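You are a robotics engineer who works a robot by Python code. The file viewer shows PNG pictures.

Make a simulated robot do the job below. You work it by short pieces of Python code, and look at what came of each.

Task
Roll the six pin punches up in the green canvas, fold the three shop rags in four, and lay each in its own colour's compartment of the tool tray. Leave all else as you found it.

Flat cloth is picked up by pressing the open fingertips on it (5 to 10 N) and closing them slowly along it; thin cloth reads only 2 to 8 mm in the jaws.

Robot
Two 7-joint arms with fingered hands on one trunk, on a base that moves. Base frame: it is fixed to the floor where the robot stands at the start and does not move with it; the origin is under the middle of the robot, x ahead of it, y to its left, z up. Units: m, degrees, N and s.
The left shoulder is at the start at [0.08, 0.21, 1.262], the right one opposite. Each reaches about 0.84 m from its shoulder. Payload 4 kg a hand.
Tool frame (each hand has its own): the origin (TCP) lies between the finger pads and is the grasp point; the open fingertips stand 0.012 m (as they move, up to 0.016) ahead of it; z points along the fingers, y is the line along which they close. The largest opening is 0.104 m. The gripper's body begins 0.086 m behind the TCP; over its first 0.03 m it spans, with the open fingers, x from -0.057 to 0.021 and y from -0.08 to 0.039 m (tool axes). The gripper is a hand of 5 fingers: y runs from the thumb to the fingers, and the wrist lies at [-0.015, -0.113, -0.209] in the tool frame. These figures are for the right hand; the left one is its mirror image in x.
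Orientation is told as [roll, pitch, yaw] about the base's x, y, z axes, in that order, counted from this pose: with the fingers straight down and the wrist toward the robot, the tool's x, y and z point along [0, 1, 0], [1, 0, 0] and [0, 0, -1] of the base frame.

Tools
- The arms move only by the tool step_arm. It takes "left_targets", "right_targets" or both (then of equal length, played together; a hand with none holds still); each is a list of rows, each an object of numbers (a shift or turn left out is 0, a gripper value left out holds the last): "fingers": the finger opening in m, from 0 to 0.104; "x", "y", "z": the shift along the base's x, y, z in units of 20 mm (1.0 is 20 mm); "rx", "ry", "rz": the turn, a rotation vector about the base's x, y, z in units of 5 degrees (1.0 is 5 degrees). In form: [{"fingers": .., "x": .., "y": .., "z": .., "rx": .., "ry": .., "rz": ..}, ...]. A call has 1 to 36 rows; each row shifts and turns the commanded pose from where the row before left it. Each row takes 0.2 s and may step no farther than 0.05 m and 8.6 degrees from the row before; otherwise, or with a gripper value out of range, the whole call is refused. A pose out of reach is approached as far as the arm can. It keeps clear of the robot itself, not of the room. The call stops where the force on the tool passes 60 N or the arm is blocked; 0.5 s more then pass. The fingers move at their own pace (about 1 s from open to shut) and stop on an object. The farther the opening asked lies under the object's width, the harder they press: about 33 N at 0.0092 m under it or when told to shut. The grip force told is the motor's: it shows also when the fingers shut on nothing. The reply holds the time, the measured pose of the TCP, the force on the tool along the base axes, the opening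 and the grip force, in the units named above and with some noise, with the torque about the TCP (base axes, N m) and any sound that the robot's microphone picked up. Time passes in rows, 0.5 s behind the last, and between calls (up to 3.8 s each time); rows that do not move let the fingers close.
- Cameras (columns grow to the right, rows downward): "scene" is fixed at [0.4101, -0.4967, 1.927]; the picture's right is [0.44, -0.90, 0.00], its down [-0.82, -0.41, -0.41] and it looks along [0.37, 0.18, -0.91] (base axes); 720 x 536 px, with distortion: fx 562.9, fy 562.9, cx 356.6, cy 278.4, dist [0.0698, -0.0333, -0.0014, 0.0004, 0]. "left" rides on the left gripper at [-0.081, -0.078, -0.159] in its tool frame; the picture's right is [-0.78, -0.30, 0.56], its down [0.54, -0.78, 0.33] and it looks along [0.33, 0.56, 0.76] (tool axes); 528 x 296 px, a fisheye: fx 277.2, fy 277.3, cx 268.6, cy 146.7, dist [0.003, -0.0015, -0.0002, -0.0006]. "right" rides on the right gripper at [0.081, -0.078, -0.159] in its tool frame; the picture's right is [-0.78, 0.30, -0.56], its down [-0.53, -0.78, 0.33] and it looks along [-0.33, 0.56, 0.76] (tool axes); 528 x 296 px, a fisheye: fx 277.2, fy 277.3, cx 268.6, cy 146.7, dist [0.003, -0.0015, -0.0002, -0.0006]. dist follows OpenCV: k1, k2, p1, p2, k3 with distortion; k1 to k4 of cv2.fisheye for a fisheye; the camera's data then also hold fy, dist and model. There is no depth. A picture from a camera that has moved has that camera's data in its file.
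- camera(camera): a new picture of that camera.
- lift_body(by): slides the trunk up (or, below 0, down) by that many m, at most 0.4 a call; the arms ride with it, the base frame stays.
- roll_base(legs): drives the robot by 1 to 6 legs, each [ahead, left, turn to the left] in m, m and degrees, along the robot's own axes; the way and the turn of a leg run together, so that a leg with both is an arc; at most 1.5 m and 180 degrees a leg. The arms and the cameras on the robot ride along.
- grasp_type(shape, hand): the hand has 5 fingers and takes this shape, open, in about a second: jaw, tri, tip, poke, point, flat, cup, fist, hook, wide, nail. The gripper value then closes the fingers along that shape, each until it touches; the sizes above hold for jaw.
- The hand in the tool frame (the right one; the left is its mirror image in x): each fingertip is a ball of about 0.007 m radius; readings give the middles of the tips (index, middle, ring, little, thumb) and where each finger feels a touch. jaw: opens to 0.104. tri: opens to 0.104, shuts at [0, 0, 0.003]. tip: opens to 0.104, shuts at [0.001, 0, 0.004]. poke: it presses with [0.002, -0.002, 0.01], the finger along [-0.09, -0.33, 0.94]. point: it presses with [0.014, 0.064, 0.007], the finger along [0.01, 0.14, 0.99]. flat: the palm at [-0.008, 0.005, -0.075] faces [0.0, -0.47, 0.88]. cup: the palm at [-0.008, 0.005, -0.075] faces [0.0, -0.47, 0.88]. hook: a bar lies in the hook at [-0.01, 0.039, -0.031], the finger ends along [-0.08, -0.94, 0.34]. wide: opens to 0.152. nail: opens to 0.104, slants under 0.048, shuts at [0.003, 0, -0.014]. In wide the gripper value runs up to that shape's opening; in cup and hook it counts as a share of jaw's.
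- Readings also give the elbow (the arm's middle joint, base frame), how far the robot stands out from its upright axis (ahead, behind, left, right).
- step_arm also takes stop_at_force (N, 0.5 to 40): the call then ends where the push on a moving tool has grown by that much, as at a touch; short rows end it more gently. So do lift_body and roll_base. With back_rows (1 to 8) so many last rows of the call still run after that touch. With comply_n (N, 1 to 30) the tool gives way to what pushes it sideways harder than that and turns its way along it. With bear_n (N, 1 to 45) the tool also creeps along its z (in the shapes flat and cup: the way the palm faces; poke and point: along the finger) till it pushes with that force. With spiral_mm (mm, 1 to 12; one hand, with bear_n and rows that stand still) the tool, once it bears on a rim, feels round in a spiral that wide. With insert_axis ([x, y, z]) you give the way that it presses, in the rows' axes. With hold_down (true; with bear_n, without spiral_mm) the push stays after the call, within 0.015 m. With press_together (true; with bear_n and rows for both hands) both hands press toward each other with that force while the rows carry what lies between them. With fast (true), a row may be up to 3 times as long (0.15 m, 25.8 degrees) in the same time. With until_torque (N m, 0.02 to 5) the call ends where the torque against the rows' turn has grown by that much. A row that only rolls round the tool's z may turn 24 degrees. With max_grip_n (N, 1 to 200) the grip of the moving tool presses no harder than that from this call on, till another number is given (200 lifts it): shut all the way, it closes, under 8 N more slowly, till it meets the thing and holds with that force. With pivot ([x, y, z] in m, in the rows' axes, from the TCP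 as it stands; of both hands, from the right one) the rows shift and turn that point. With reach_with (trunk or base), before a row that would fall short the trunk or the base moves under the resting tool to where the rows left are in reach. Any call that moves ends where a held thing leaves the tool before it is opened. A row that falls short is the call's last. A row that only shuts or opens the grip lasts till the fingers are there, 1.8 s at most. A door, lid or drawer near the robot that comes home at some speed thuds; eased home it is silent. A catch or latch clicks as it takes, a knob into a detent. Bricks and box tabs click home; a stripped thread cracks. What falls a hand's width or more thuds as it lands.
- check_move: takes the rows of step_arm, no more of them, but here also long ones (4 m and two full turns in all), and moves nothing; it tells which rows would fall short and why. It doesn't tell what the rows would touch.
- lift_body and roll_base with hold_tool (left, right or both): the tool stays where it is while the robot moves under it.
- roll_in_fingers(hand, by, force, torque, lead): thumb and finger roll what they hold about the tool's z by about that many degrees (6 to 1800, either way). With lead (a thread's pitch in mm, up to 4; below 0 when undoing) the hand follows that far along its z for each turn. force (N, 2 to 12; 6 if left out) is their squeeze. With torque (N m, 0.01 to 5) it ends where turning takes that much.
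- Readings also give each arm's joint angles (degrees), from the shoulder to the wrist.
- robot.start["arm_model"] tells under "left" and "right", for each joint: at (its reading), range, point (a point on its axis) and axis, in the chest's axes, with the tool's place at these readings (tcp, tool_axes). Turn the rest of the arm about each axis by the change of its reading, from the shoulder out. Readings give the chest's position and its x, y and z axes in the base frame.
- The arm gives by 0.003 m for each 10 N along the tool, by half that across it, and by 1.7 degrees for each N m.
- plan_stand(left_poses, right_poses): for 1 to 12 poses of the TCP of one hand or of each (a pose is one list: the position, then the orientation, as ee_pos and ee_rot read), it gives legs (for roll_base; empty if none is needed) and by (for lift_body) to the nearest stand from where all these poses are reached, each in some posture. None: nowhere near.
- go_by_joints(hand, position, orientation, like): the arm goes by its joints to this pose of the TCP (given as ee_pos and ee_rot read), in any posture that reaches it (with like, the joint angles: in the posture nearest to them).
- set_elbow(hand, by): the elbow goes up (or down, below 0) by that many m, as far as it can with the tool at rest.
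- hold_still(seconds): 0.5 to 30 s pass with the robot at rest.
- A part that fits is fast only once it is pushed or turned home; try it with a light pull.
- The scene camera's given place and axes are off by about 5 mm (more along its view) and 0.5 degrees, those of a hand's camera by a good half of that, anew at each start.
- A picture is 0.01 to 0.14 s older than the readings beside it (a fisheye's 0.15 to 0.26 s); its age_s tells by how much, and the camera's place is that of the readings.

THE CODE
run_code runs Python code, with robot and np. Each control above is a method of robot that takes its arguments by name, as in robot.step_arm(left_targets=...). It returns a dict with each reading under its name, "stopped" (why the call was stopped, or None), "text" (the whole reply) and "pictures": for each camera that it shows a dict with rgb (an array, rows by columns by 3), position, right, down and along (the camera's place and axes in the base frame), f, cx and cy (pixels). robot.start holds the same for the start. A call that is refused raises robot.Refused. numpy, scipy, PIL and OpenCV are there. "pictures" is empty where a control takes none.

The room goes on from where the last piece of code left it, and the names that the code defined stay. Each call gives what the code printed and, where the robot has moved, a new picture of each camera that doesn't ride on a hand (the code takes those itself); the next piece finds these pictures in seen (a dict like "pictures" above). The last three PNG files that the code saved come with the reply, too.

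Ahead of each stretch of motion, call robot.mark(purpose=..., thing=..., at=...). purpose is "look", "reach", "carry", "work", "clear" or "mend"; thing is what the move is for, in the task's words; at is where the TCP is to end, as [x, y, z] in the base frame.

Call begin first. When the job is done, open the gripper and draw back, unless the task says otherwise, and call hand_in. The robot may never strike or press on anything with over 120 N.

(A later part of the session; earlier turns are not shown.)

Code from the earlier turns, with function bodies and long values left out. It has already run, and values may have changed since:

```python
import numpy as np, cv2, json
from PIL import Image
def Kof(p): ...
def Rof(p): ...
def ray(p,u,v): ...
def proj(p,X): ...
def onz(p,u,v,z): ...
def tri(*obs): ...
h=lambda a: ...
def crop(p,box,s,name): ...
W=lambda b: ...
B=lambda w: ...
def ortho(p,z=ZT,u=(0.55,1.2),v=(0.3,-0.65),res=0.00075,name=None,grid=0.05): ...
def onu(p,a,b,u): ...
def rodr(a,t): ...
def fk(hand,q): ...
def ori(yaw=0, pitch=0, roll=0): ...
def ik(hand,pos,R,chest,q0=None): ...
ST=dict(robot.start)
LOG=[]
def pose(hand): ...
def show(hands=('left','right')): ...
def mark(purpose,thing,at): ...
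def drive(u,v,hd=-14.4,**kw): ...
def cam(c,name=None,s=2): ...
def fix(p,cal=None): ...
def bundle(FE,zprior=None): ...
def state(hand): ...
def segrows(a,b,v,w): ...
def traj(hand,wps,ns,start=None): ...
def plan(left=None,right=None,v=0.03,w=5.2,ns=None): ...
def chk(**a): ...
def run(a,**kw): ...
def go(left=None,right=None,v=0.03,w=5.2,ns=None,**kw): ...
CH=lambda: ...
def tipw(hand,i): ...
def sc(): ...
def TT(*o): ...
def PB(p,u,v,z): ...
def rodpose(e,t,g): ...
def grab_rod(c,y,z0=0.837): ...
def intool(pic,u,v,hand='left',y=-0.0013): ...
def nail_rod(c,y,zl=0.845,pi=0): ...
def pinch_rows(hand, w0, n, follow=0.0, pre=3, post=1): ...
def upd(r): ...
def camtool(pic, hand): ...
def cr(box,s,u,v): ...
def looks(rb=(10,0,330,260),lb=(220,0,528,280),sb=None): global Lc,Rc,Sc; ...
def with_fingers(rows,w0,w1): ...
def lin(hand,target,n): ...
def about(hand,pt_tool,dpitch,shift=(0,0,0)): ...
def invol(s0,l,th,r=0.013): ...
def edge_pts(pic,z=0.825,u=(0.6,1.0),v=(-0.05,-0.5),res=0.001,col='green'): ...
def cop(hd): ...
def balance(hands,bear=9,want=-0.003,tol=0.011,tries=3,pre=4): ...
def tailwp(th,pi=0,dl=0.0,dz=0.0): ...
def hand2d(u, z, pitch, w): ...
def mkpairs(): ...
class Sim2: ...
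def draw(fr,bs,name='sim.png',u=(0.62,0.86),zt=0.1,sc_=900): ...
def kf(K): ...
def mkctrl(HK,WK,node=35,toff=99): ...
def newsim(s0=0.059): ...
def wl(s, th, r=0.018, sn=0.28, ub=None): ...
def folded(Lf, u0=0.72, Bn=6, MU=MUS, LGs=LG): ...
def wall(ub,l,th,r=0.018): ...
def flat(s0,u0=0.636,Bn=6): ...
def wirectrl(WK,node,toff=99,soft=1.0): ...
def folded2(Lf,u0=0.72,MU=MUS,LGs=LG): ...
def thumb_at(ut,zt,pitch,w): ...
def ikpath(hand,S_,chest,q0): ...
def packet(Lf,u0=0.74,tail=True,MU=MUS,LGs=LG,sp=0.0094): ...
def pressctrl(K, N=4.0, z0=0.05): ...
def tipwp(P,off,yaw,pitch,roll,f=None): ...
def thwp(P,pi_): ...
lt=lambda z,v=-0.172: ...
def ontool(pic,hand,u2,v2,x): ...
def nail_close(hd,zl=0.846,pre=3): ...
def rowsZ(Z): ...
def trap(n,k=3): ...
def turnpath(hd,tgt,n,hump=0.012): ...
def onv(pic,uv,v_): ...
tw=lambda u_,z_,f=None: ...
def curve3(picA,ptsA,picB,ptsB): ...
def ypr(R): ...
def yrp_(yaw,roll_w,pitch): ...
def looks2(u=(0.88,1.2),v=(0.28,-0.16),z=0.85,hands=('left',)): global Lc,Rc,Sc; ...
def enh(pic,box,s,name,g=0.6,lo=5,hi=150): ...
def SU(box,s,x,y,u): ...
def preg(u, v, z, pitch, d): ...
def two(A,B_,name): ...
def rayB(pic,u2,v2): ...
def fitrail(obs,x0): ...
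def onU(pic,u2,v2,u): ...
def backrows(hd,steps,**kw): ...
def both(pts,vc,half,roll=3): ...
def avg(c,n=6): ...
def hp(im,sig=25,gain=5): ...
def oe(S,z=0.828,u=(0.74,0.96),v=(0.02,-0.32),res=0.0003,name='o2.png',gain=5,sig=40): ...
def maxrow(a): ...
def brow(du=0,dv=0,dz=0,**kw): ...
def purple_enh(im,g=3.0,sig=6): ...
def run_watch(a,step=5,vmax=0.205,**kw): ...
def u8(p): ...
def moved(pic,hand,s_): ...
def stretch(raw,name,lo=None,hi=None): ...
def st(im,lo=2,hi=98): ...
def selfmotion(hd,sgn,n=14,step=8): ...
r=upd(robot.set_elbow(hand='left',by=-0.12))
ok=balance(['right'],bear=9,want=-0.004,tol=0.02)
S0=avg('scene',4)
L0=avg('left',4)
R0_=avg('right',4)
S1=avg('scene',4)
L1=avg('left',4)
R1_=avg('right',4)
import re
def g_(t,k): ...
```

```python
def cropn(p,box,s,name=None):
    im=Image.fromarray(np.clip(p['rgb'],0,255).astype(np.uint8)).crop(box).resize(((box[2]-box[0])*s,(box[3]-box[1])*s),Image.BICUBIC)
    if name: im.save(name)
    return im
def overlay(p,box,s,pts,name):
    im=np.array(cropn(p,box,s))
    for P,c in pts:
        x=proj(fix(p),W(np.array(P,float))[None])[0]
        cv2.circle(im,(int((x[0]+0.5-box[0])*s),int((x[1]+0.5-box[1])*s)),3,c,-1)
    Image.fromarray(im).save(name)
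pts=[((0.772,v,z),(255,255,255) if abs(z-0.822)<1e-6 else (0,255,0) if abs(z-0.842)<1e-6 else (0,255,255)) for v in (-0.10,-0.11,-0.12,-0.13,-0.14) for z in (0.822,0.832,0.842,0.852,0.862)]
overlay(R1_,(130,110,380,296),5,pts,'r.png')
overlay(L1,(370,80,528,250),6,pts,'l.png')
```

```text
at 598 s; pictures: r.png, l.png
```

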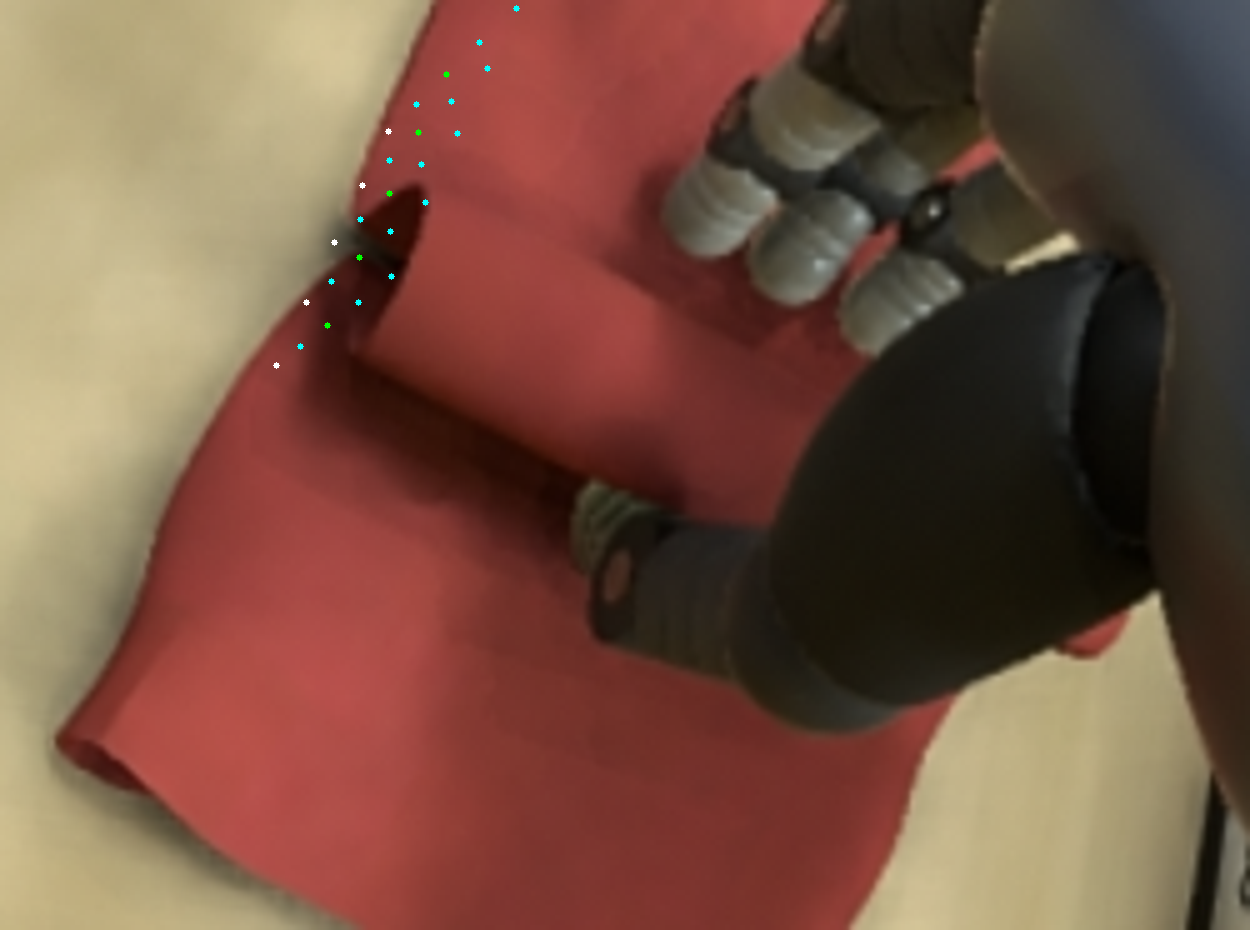

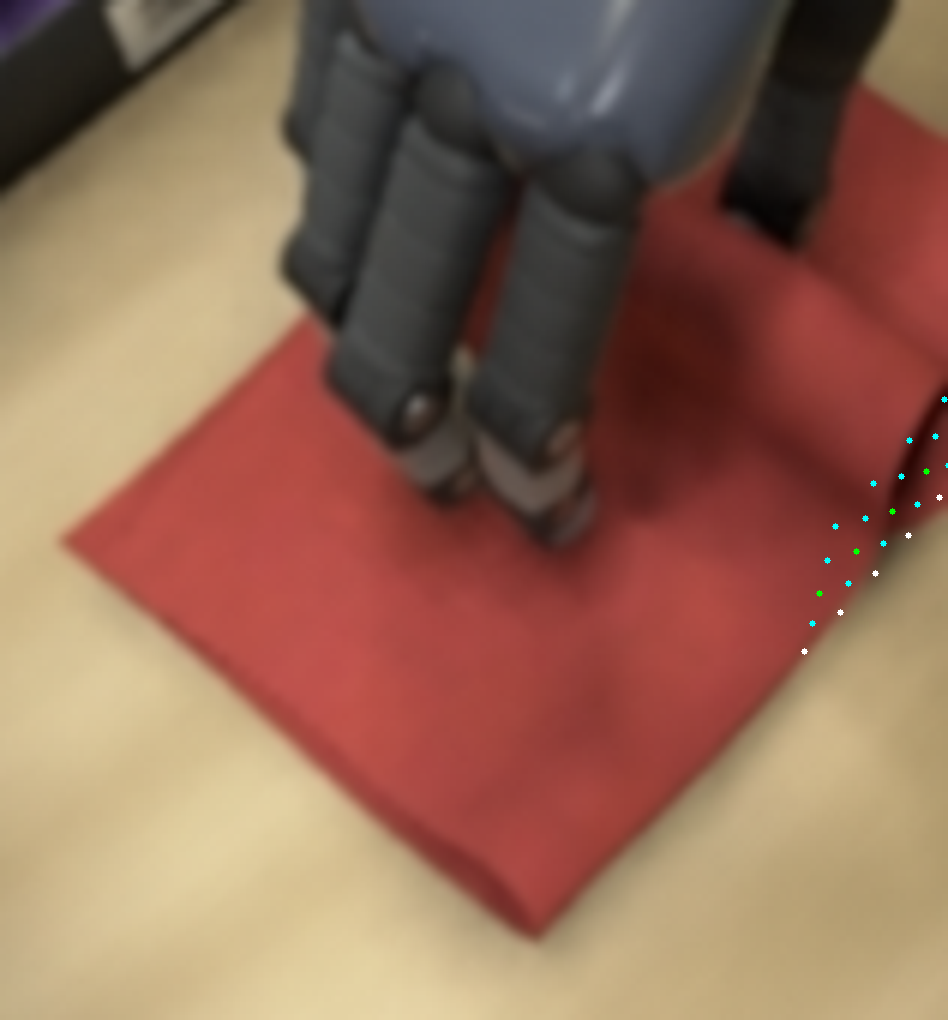

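```python
print('right near corner',PB(R1_,284,517,0.826))
mark('reach','red shop rag',(0.825,-0.124,0.842))
run(dict(right_targets=[brow(0,0,0.004),brow(0,-0.001,0.004,fingers=0.046),brow(0,-0.002,0.001)]),max_grip_n=22);show(['right'])
print(ST['right_fingertips'])
S2=avg('scene',4);L2=avg('left',4);R2_=avg('right',4)
pts=[((0.772,v,z),(255,255,255) if abs(z-0.822)<1e-6 else (0,255,0) if abs(z-0.842)<1e-6 else (0,255,255)) for v in (-0.10,-0.11,-0.12,-0.13,-0.14) for z in (0.822,0.832,0.842,0.852,0.862)]
overlay(R2_,(130,110,380,296),5,pts,'r.png')
overlay(L2,(370,80,528,250),6,pts,'l.png')
ortho(fix(u8(S2)),0.826,(0.74,0.93),(0.04,-0.30),0.0003,'o1.png',0.05);
```

```text
right near corner [ 0.7658 -0.1968  0.826 ]
  | right joints allow a turn about the tool's z of: [240.0, -120.0] | stops so far: 1
right p [ 0.8257 -0.1257  0.8366] ypr [88.2 -1.   0.3] F [-0.7 -0.2  0.6] M [-0.01  0.01 -0.01] w 0.0454 g 0.1 q [-38  29  35  76  22 -94 -79] elb [ 0.54 -0.26  0.98]
t 598.7 stopped None chest [ 0.3697 -0.1367  1.2466]
[[0.006, 0.0304, 0.0039], [-0.0106, 0.0313, 0.0034], [-0.0279, 0.0304, 0.0005], [-0.0416, 0.0324, -0.0123], [0.0005, -0.0304, 0.0025]]
at 599 s; pictures: scene, r.png, l.png, o1.png
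```

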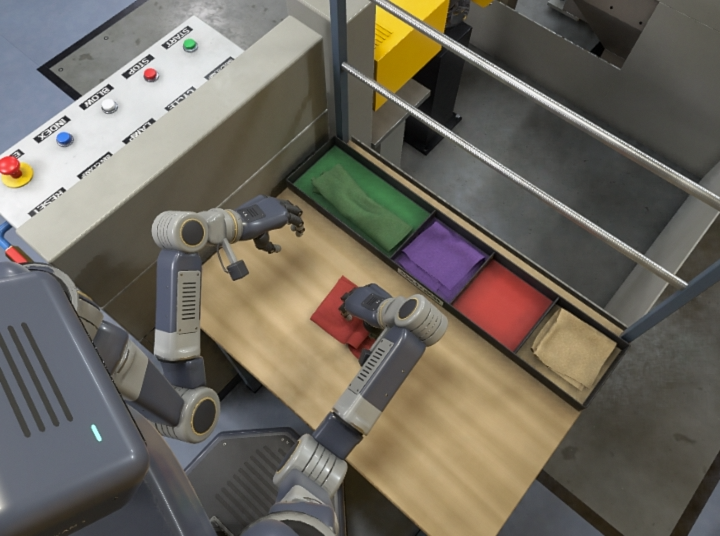

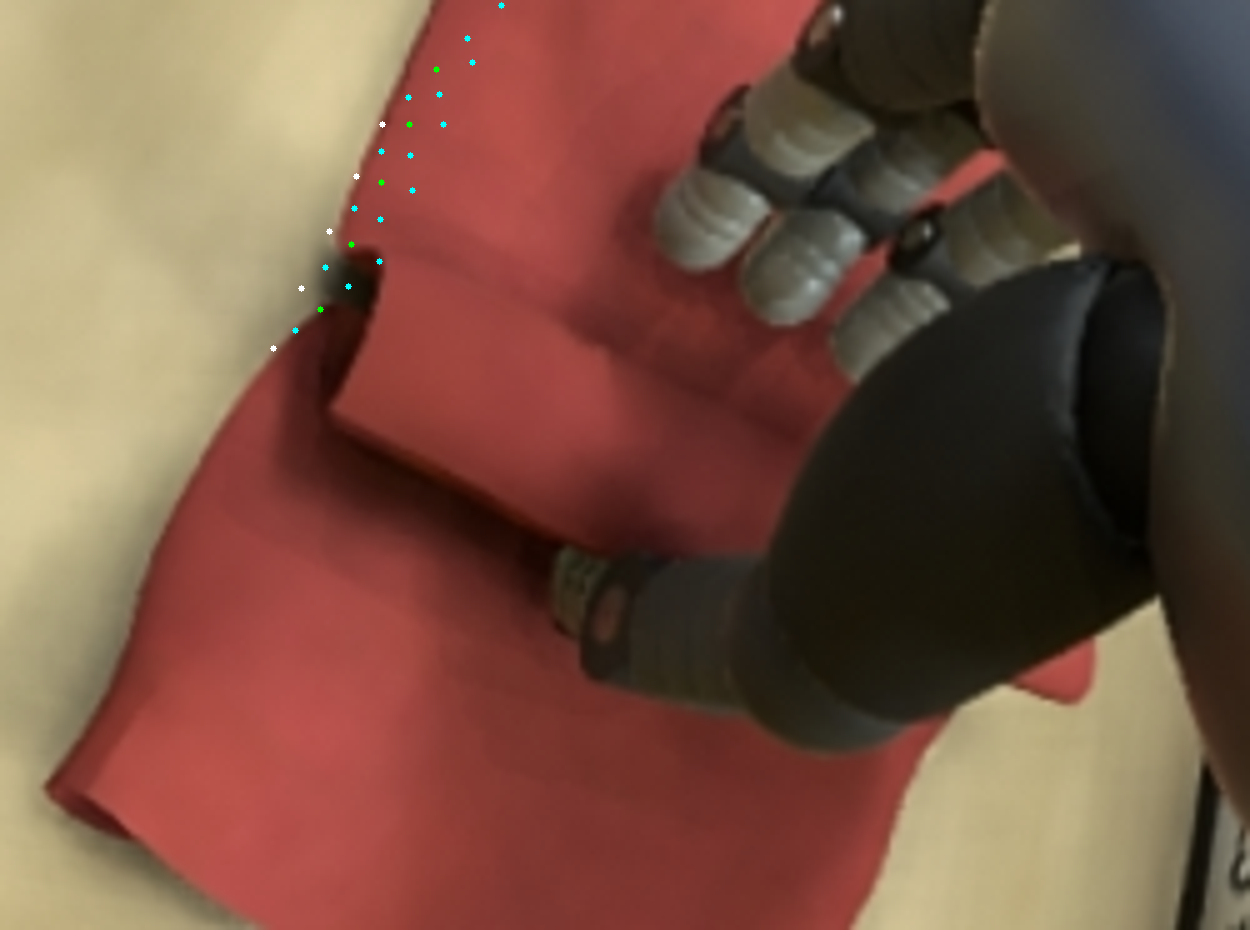

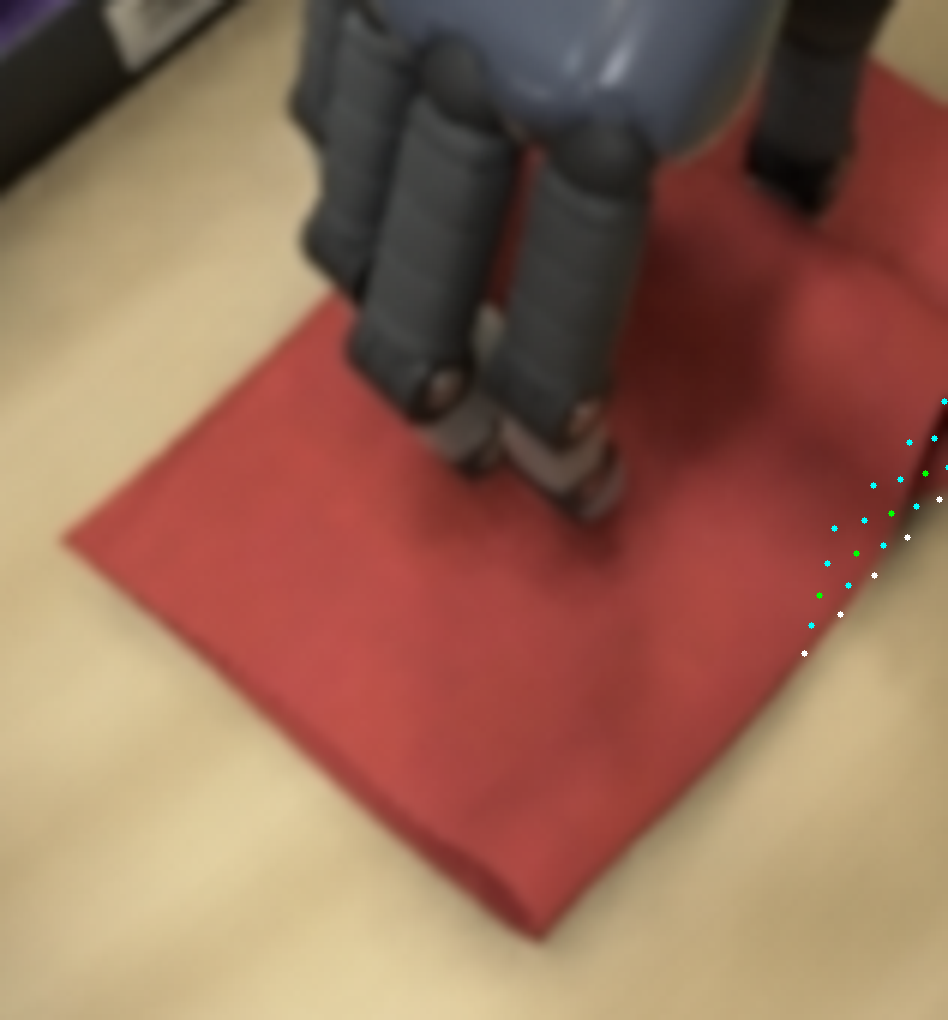

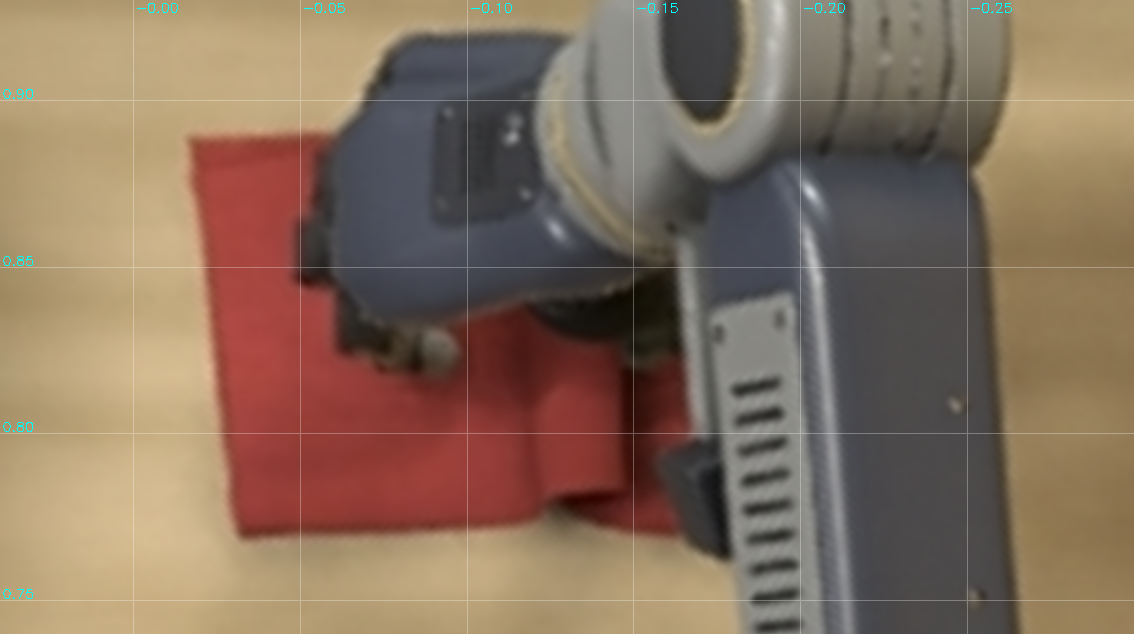

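```python
mark('reach','red shop rag',(0.825,-0.127,0.841))
run(dict(right_targets=[brow(0,-0.001,0.003),brow(0,0,0.0012)]+[dict(fingers=f) for f in (0.036,0.028,0.02,0.012,0.005,0.0)]),max_grip_n=22);show(['right'])
print(ST['right_fingertips'],ST.get('right_touch'))
S3=avg('scene',4);L3=avg('left',4);R3_=avg('right',4)
overlay(R3_,(130,110,380,296),5,pts,'r.png')
overlay(L3,(370,80,528,250),6,pts,'l.png')
ortho(fix(u8(S3)),0.826,(0.74,0.93),(0.04,-0.30),0.0003,'o1.png',0.05);
```

```text
| left_mean force: [-0.18, -0.11, 0.13] | right_mean force: [0.04, -0.12, -0.03] | right joints allow a turn about the tool's z of: [240.0, -120.0] | stops so far: 1
right p [ 0.8248 -0.1261  0.8418] ypr [88.2 -1.   0.3] F [-0.2  0.4  0.1] M [-0.04 -0.    0.01] w 0.0 g 0.0 q [-38  29  34  76  22 -95 -79] elb [ 0.54 -0.26  0.98]
t 601.5 stopped None chest [ 0.3697 -0.1367  1.2466]
[[0.007, 0.0091, 0.0062], [-0.0112, 0.0069, 0.0053], [-0.0289, 0.0041, 0.0001], [-0.043, 0.0053, -0.0121], [0.0002, -0.01, 0.0048]] None
at 602 s; pictures: scene, r.png, l.png, o1.png
```

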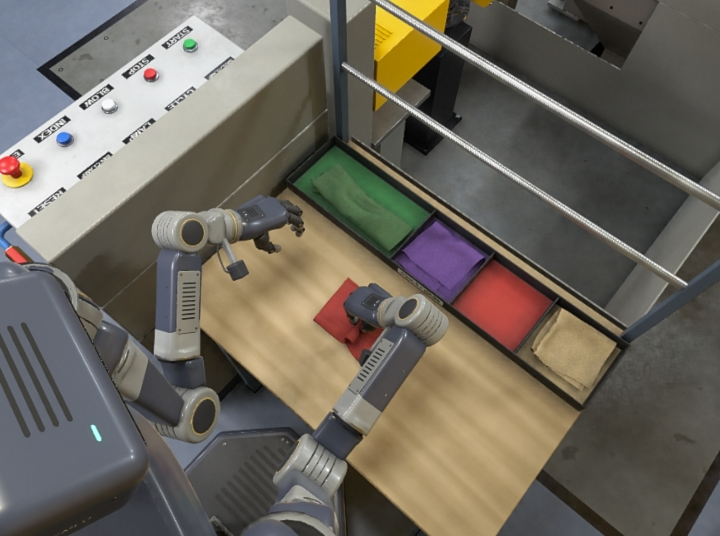

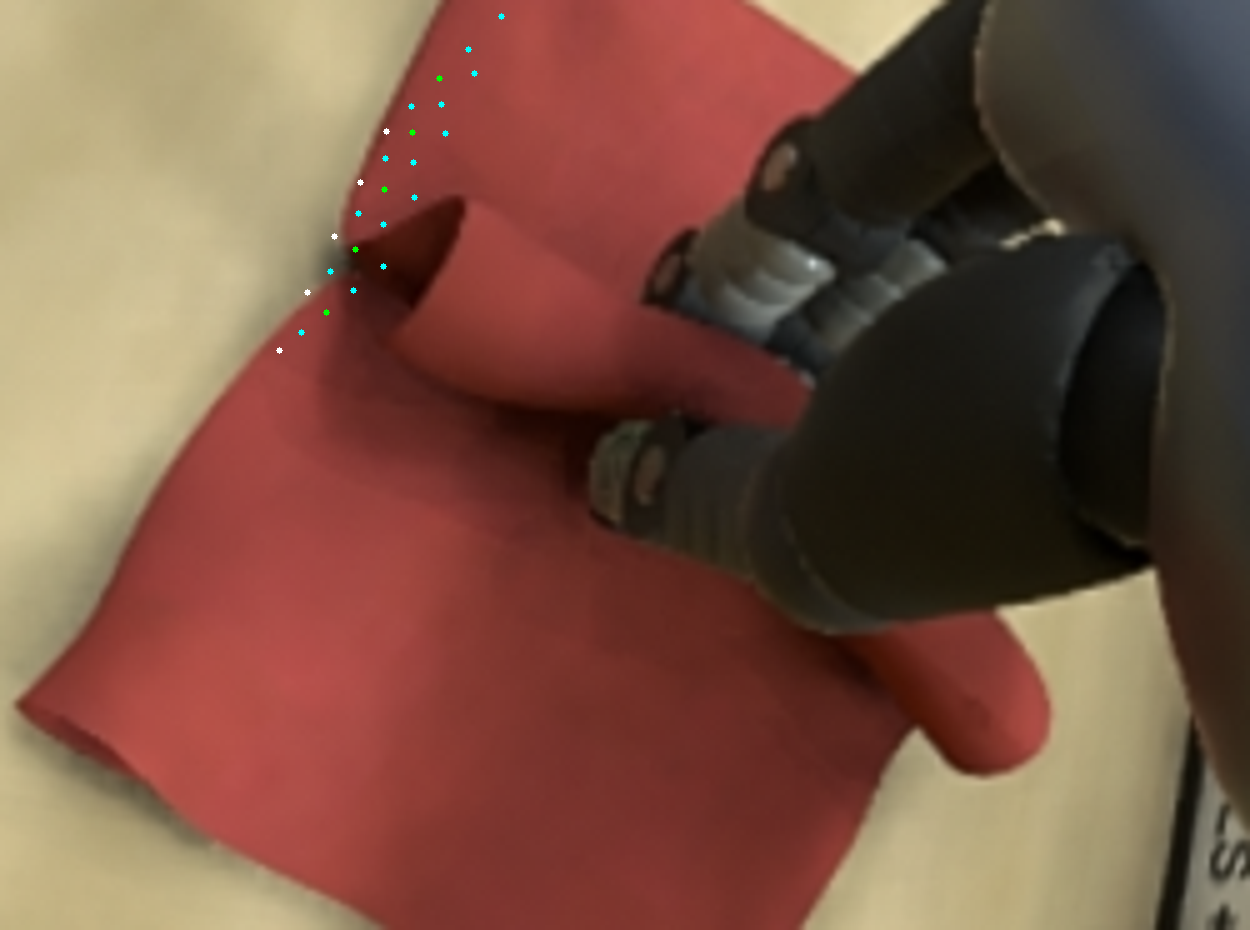

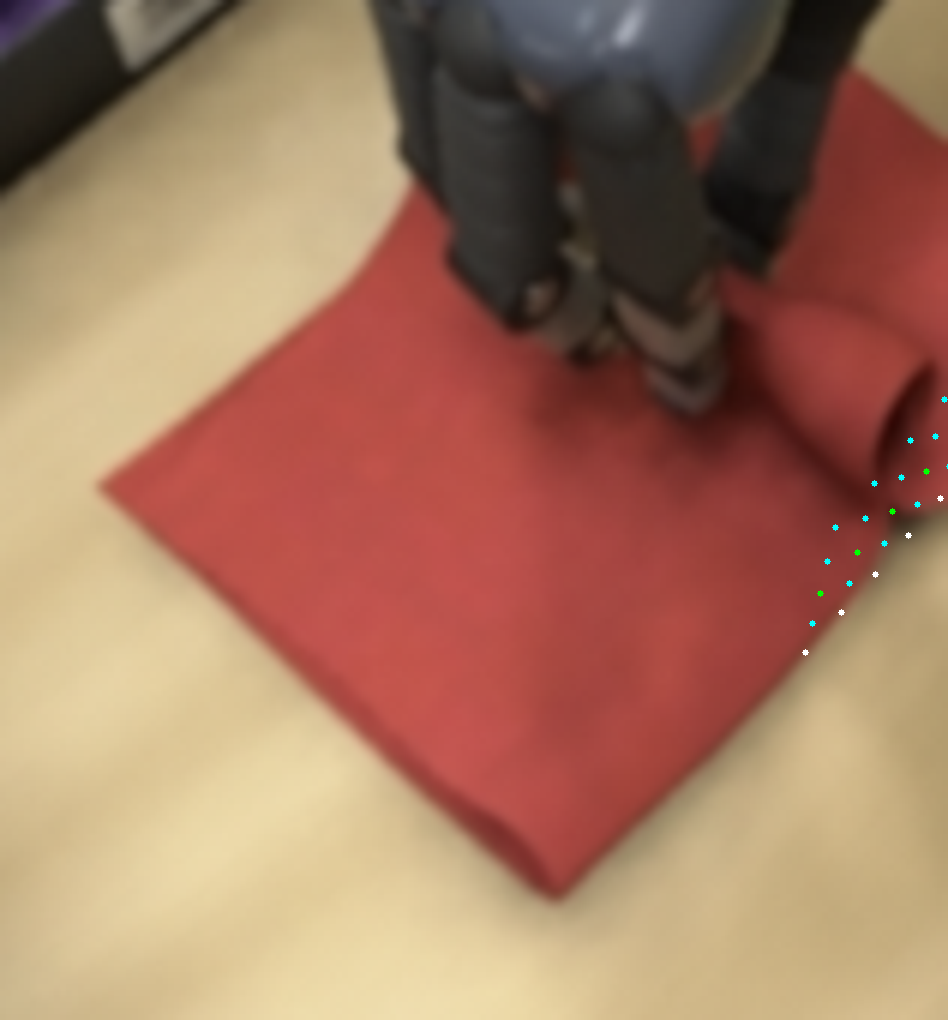

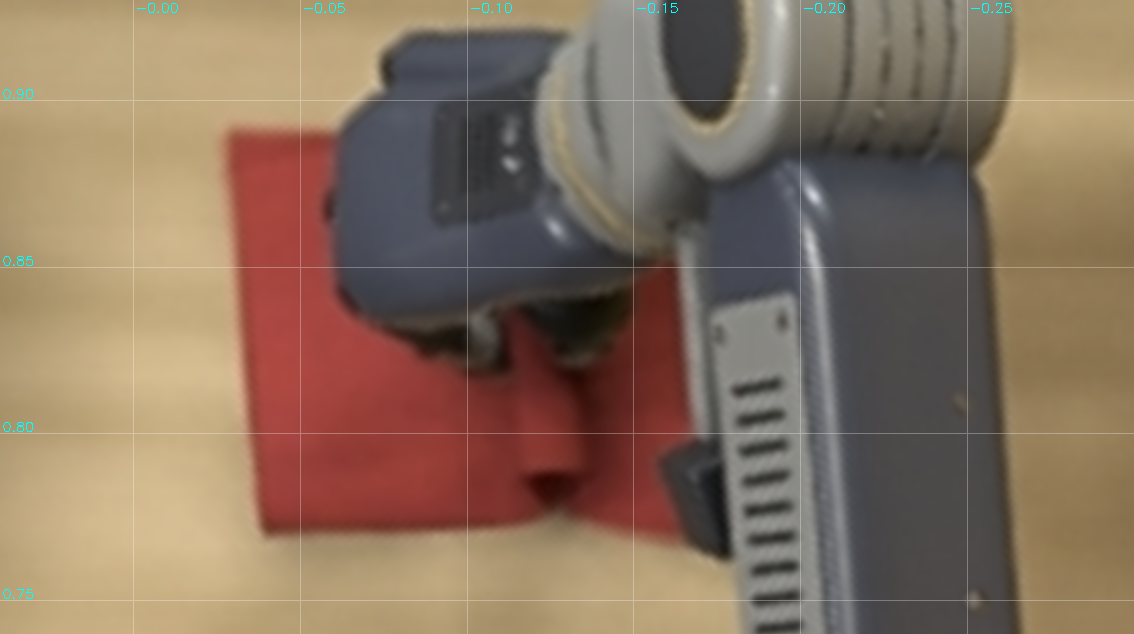

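```python
print(LOG[-1][600:1300])
run(dict(right_targets=[dict(fingers=0.0),dict(x=0.0)]),max_grip_n=22);show(['right'])
print(ST['right_fingertips'],ST.get('right_touch'))
print('right near corner',PB(R3_,*cr((130,110),5,18,704),0.826))
```

```text
[-0.1, 0.4, 0.1]
right_mean force: [0.04, -0.12, -0.03]
right_moment: [-0.04, 0.01, 0.01]
right_gripper_width: 0.0
right_grasp_force: 0.0
right_shape: jaw
right_fingertips: [[0.007, 0.0091, 0.0062], [-0.0112, 0.0069, 0.0053], [-0.0289, 0.0041, 0.0001], [-0.043, 0.0053, -0.0121], [0.0002, -0.01, 0.0048]]
right_joint angles: [-38.1, 29.1, 34.5, 76.5, 21.7, -95.1, -79.0]
right_elbow: [0.4623, -0.3873, 0.9765]
right joints allow a turn about the tool's z of: [240.0, -120.0]
trunk travel left (down, up): [-0.621, 0.219]
robot x, y, heading: [0.3229, -0.221, -14.9]
stands out: [0.52, 0.27, 0.323, 0.3]
chest position: [0.3241, -0.2243, 1.2466]
chest axes: [[0.9673, -0.2535, -0.0021], [0.2535, 0.967
  | left_mean force: [-0.07, -0.34, -0.23] | right_mean force: [-0.04, 0.22, 1.27] | right joints allow a turn about the tool's z of: [240.0, -120.0] | stops so far: 1
right p [ 0.8248 -0.1259  0.8422] ypr [88.3 -1.1  0.3] F [ 0.6 -0.7  1.9] M [ 0.02 -0.03  0.03] w 0.0 g 21.4 q [-38  29  34  76  22 -95 -79] elb [ 0.54 -0.26  0.98]
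t 602.6 stopped None chest [ 0.3697 -0.1366  1.2466]
[[0.0062, 0.008, 0.0052], [-0.0113, 0.0052, 0.0048], [-0.0279, 0.0008, 0.0011], [-0.0418, 0.0023, -0.0122], [-0.0002, -0.0093, 0.0041]] None
right near corner [ 0.7596 -0.2006  0.826 ]
at 603 s; pictures: scene
```

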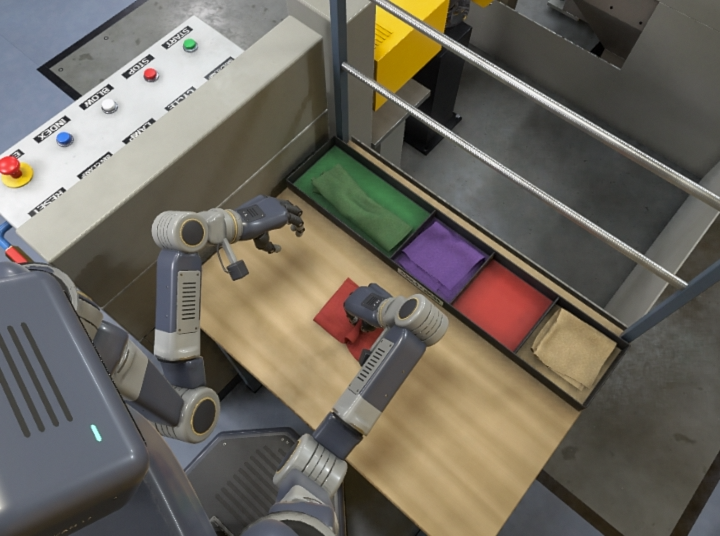

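```python
mark('work','red shop rag',(0.83,-0.135,0.925))
run(plan(right=[(0.828,-0.128,0.915,86,-2,0)],ns=[8]));show(['right'])
S4=avg('scene',4);L4=avg('left',4);R4_=avg('right',4)
two(u8(L4),u8(R4_),'h1.png')
ortho(fix(u8(S4)),0.826,(0.74,0.93),(0.04,-0.30),0.0003,'o1.png',0.05);
```

```text
| right joints allow a turn about the tool's z of: [240.0, -140.0] | stops so far: 1
right p [ 0.8279 -0.1294  0.9136] ypr [85.8 -1.6 -0.3] F [ 0.  -0.2 -0.1] M [ 0.01 -0.01  0.02] w 0.0 g 22.1 q [ -37   34   33   85   21 -104  -72] elb [ 0.56 -0.24  0.99]
t 604.7 stopped None chest [ 0.3698 -0.1366  1.2466]
at 605 s; pictures: scene, h1.png, o1.png
```

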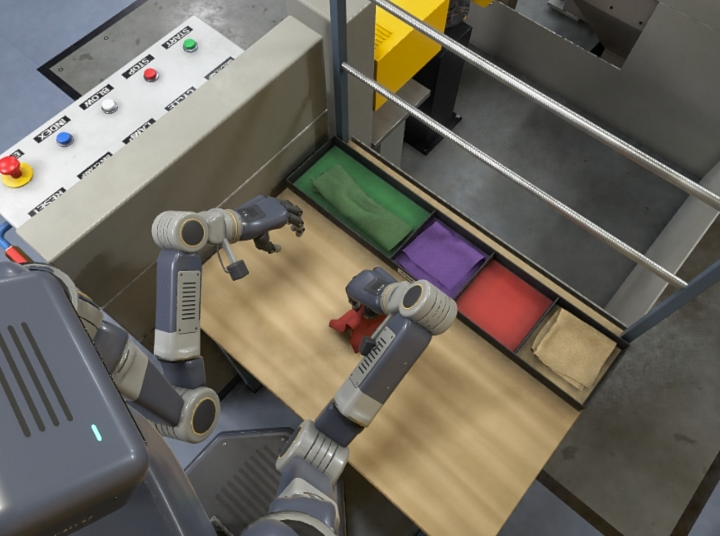

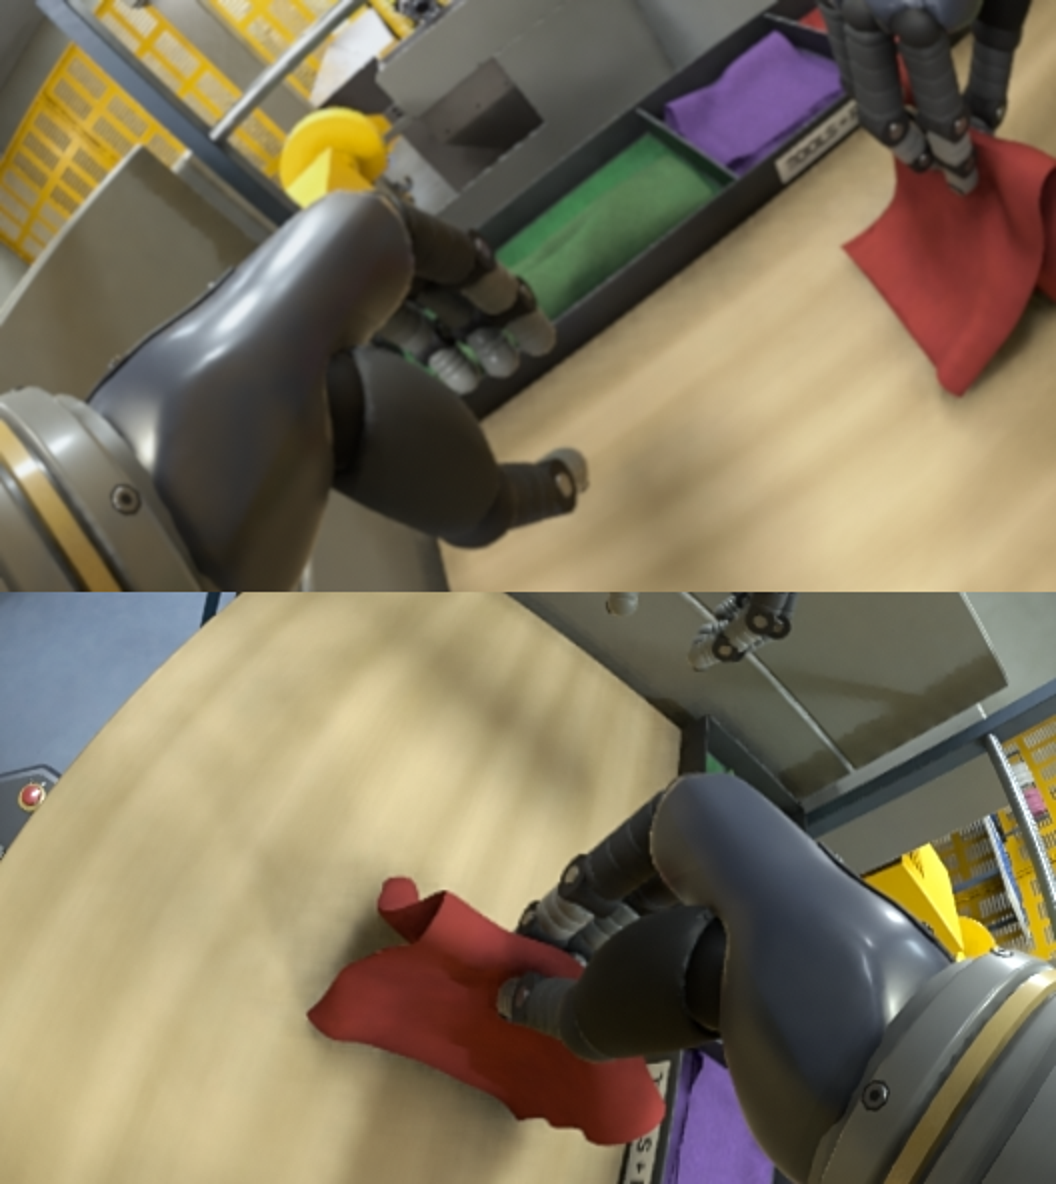

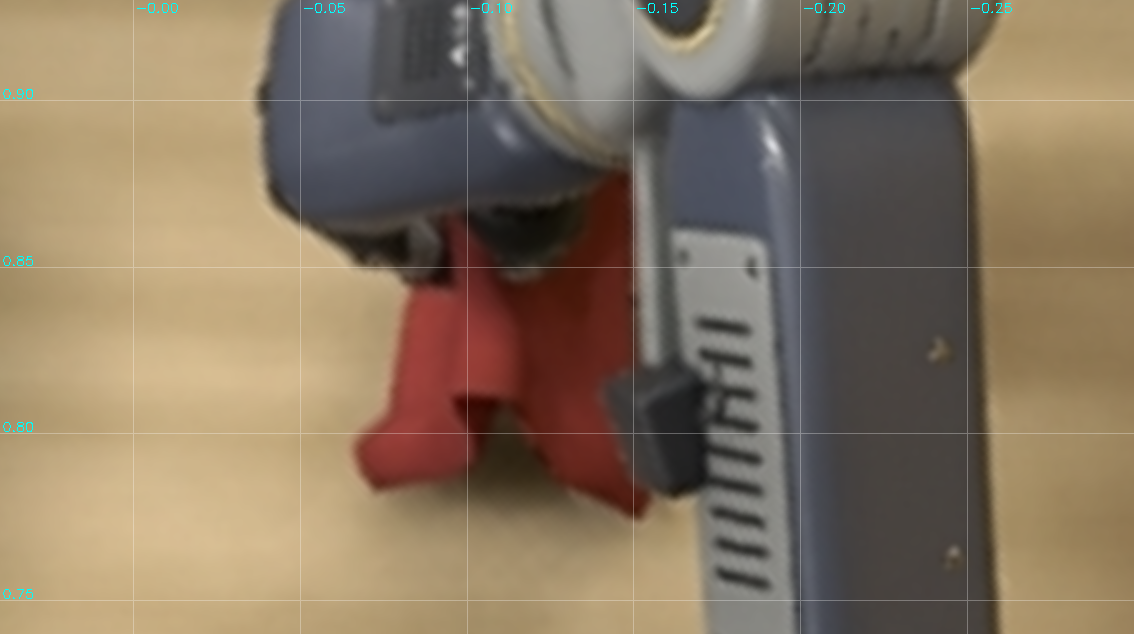

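```python
a=plan(right=[(0.835,-0.165,0.95,66,-5,0),(0.86,-0.27,0.962,16,-9,0),(0.878,-0.305,0.955,0,-10,0)],ns=[5,8,4])
print(maxrow(a));r=chk(**a)
if 'every row' in r['text']:
    mark('carry','red shop rag',(1.083,-0.306,0.848))
    run(a);show()
    S5=avg('scene',4);L5=avg('left',4);R5_=avg('right',6)
    two(u8(L5),u8(R5_),'h1.png')
    cropn(S5,(330,240,560,420),5,'s.png')
```

```text
(np.float64(15.3), np.float64(7.0))
17 rows: every row is in reach
right fingertips at the last pose, as now bent (base frame): [[0.785, -0.51, 0.953], [0.778, -0.527, 0.952], [0.77, -0.541, 0.956], [0.765, -0.556, 0.968], [0.767, -0.512, 0.951]]
  | right joints allow a turn about the tool's z of: [200.0, -80.0] | stops so far: 1
left p [0.8322 0.071  0.9569] ypr [-10.2 -15.   -4.4] F [0.1 0.4 0.2] M [ 0.03 -0.03 -0.01] w 0.0363 g 0.1 q [-63  20  89 121  15 -83 -38] elb [ 0.48 -0.03  0.97]
right p [ 0.8792 -0.3048  0.9564] ypr [-0.1 -9.9 -0.1] F [-0.2 -0.7 -0.2] M [-0.01  0.06  0.01] w 0.0 g 21.0 q [-48  20  50 112 -10 -78  -9] elb [ 0.5  -0.27  0.96]
t 608.6 stopped None chest [ 0.3707 -0.137   1.2464]
at 609 s; pictures: scene, h1.png, s.png
```

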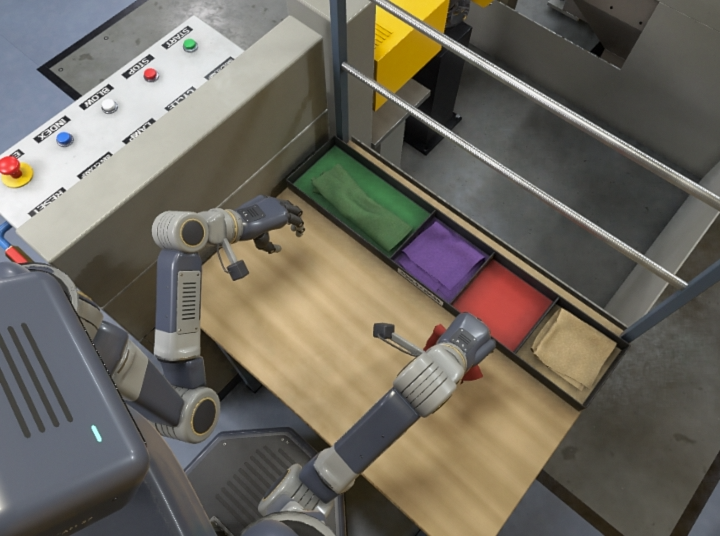

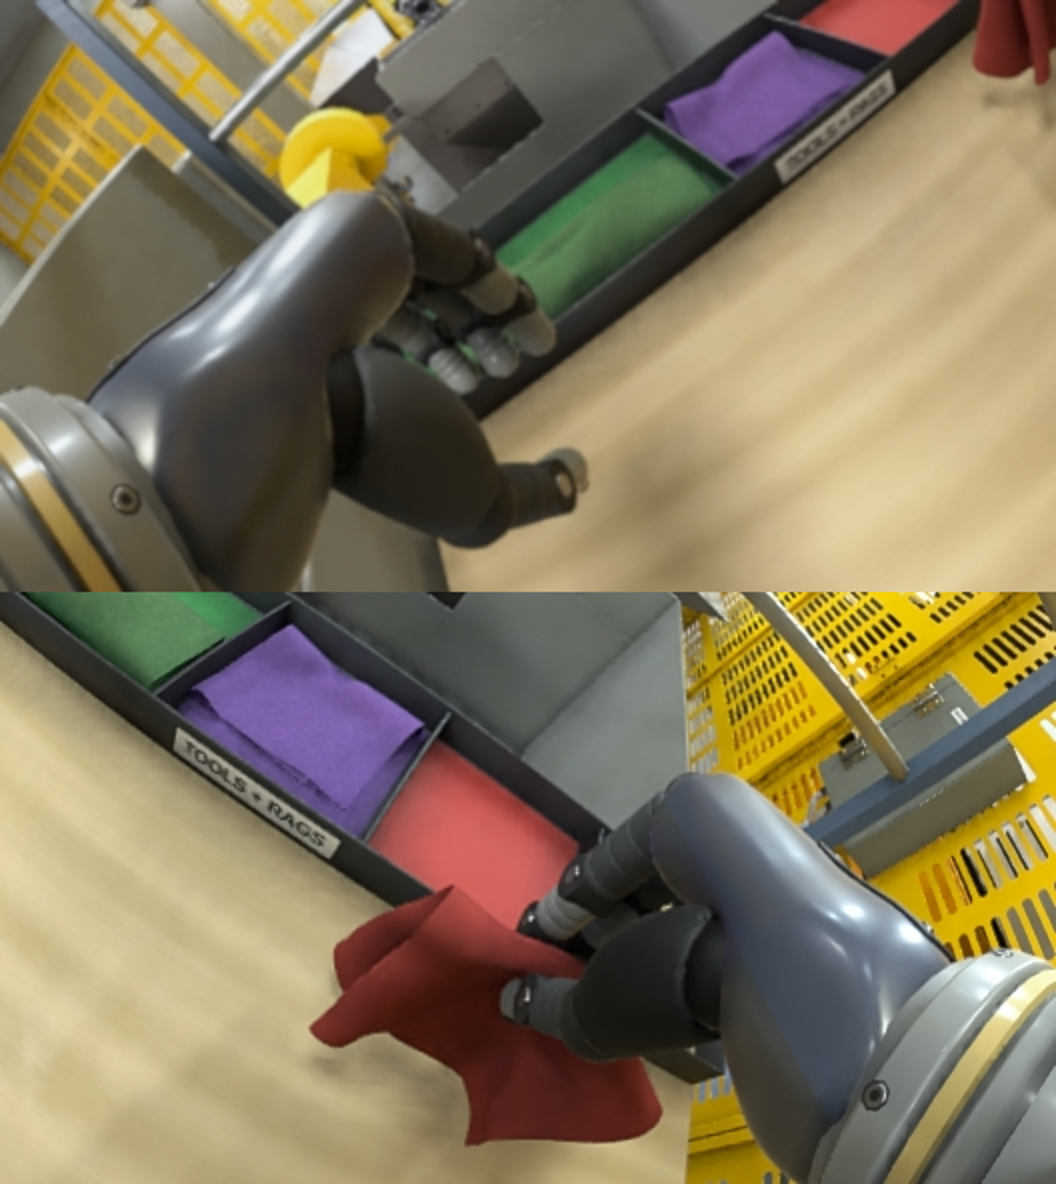

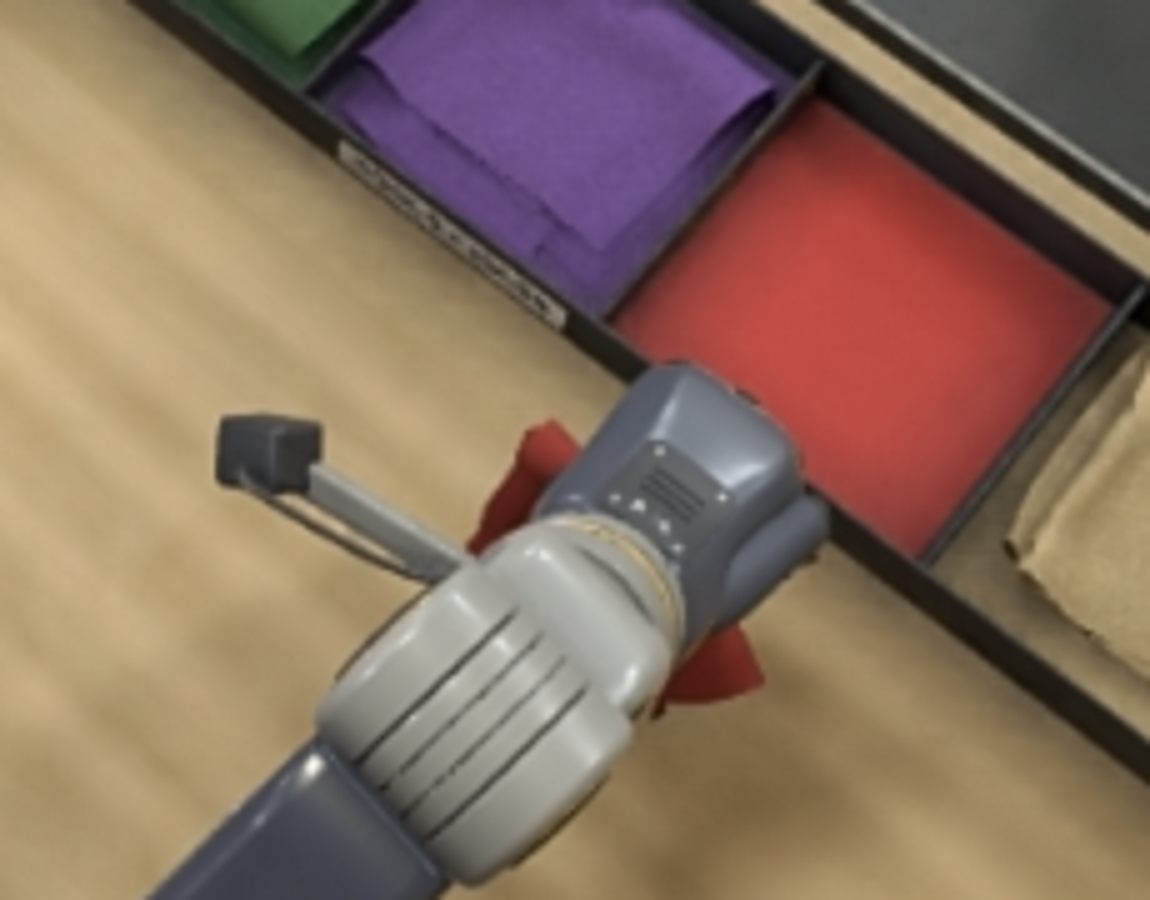

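```python
R5_=avg('right',10);L5=avg('left',8)
im=R5_['rgb'][130:296,140:345]
g=im[...,0];x=np.clip((g-50)/(170-50)*255,0,255).astype(np.uint8)
Image.fromarray(x).resize((205*6,166*6),Image.BICUBIC).save('r.png')
cropn(L5,(448,0,528,70),10,'l.png')
cropn(S5,(410,310,510,400),10,'s.png')
print('pleat left end',TT((R5_,452,886-592),(S5,*cr((330,240),5,552,420))))
print('pleat right end',TT((R5_,660,1115-592),(S5,*cr((330,240),5,765,682))))
print('right low corner',TT((R5_,468,1144-592),(S5,*cr((330,240),5,655,717))))
print('left low near corner',TT((R5_,310,1029-592),(L5,1043,84)))
print('left low far corner',TT((R5_,335,948-592),(L5,976,66)))
```

```text
pleat left end (array([ 0.8827, -0.2607,  0.9698]), [0.0001, 0.0001])
pleat right end (array([ 0.8541, -0.3744,  0.9595]), [0.0037, 0.0037])
right low corner (array([ 0.8487, -0.3502,  0.8577]), [0.0059, 0.0059])
left low near corner (array([ 0.8554, -0.2544,  0.8662]), [0.0007, 0.0007])
left low far corner (array([ 0.9031, -0.248 ,  0.8618]), [0.0021, 0.0021])
at 609 s; pictures: r.png, l.png, s.png
```

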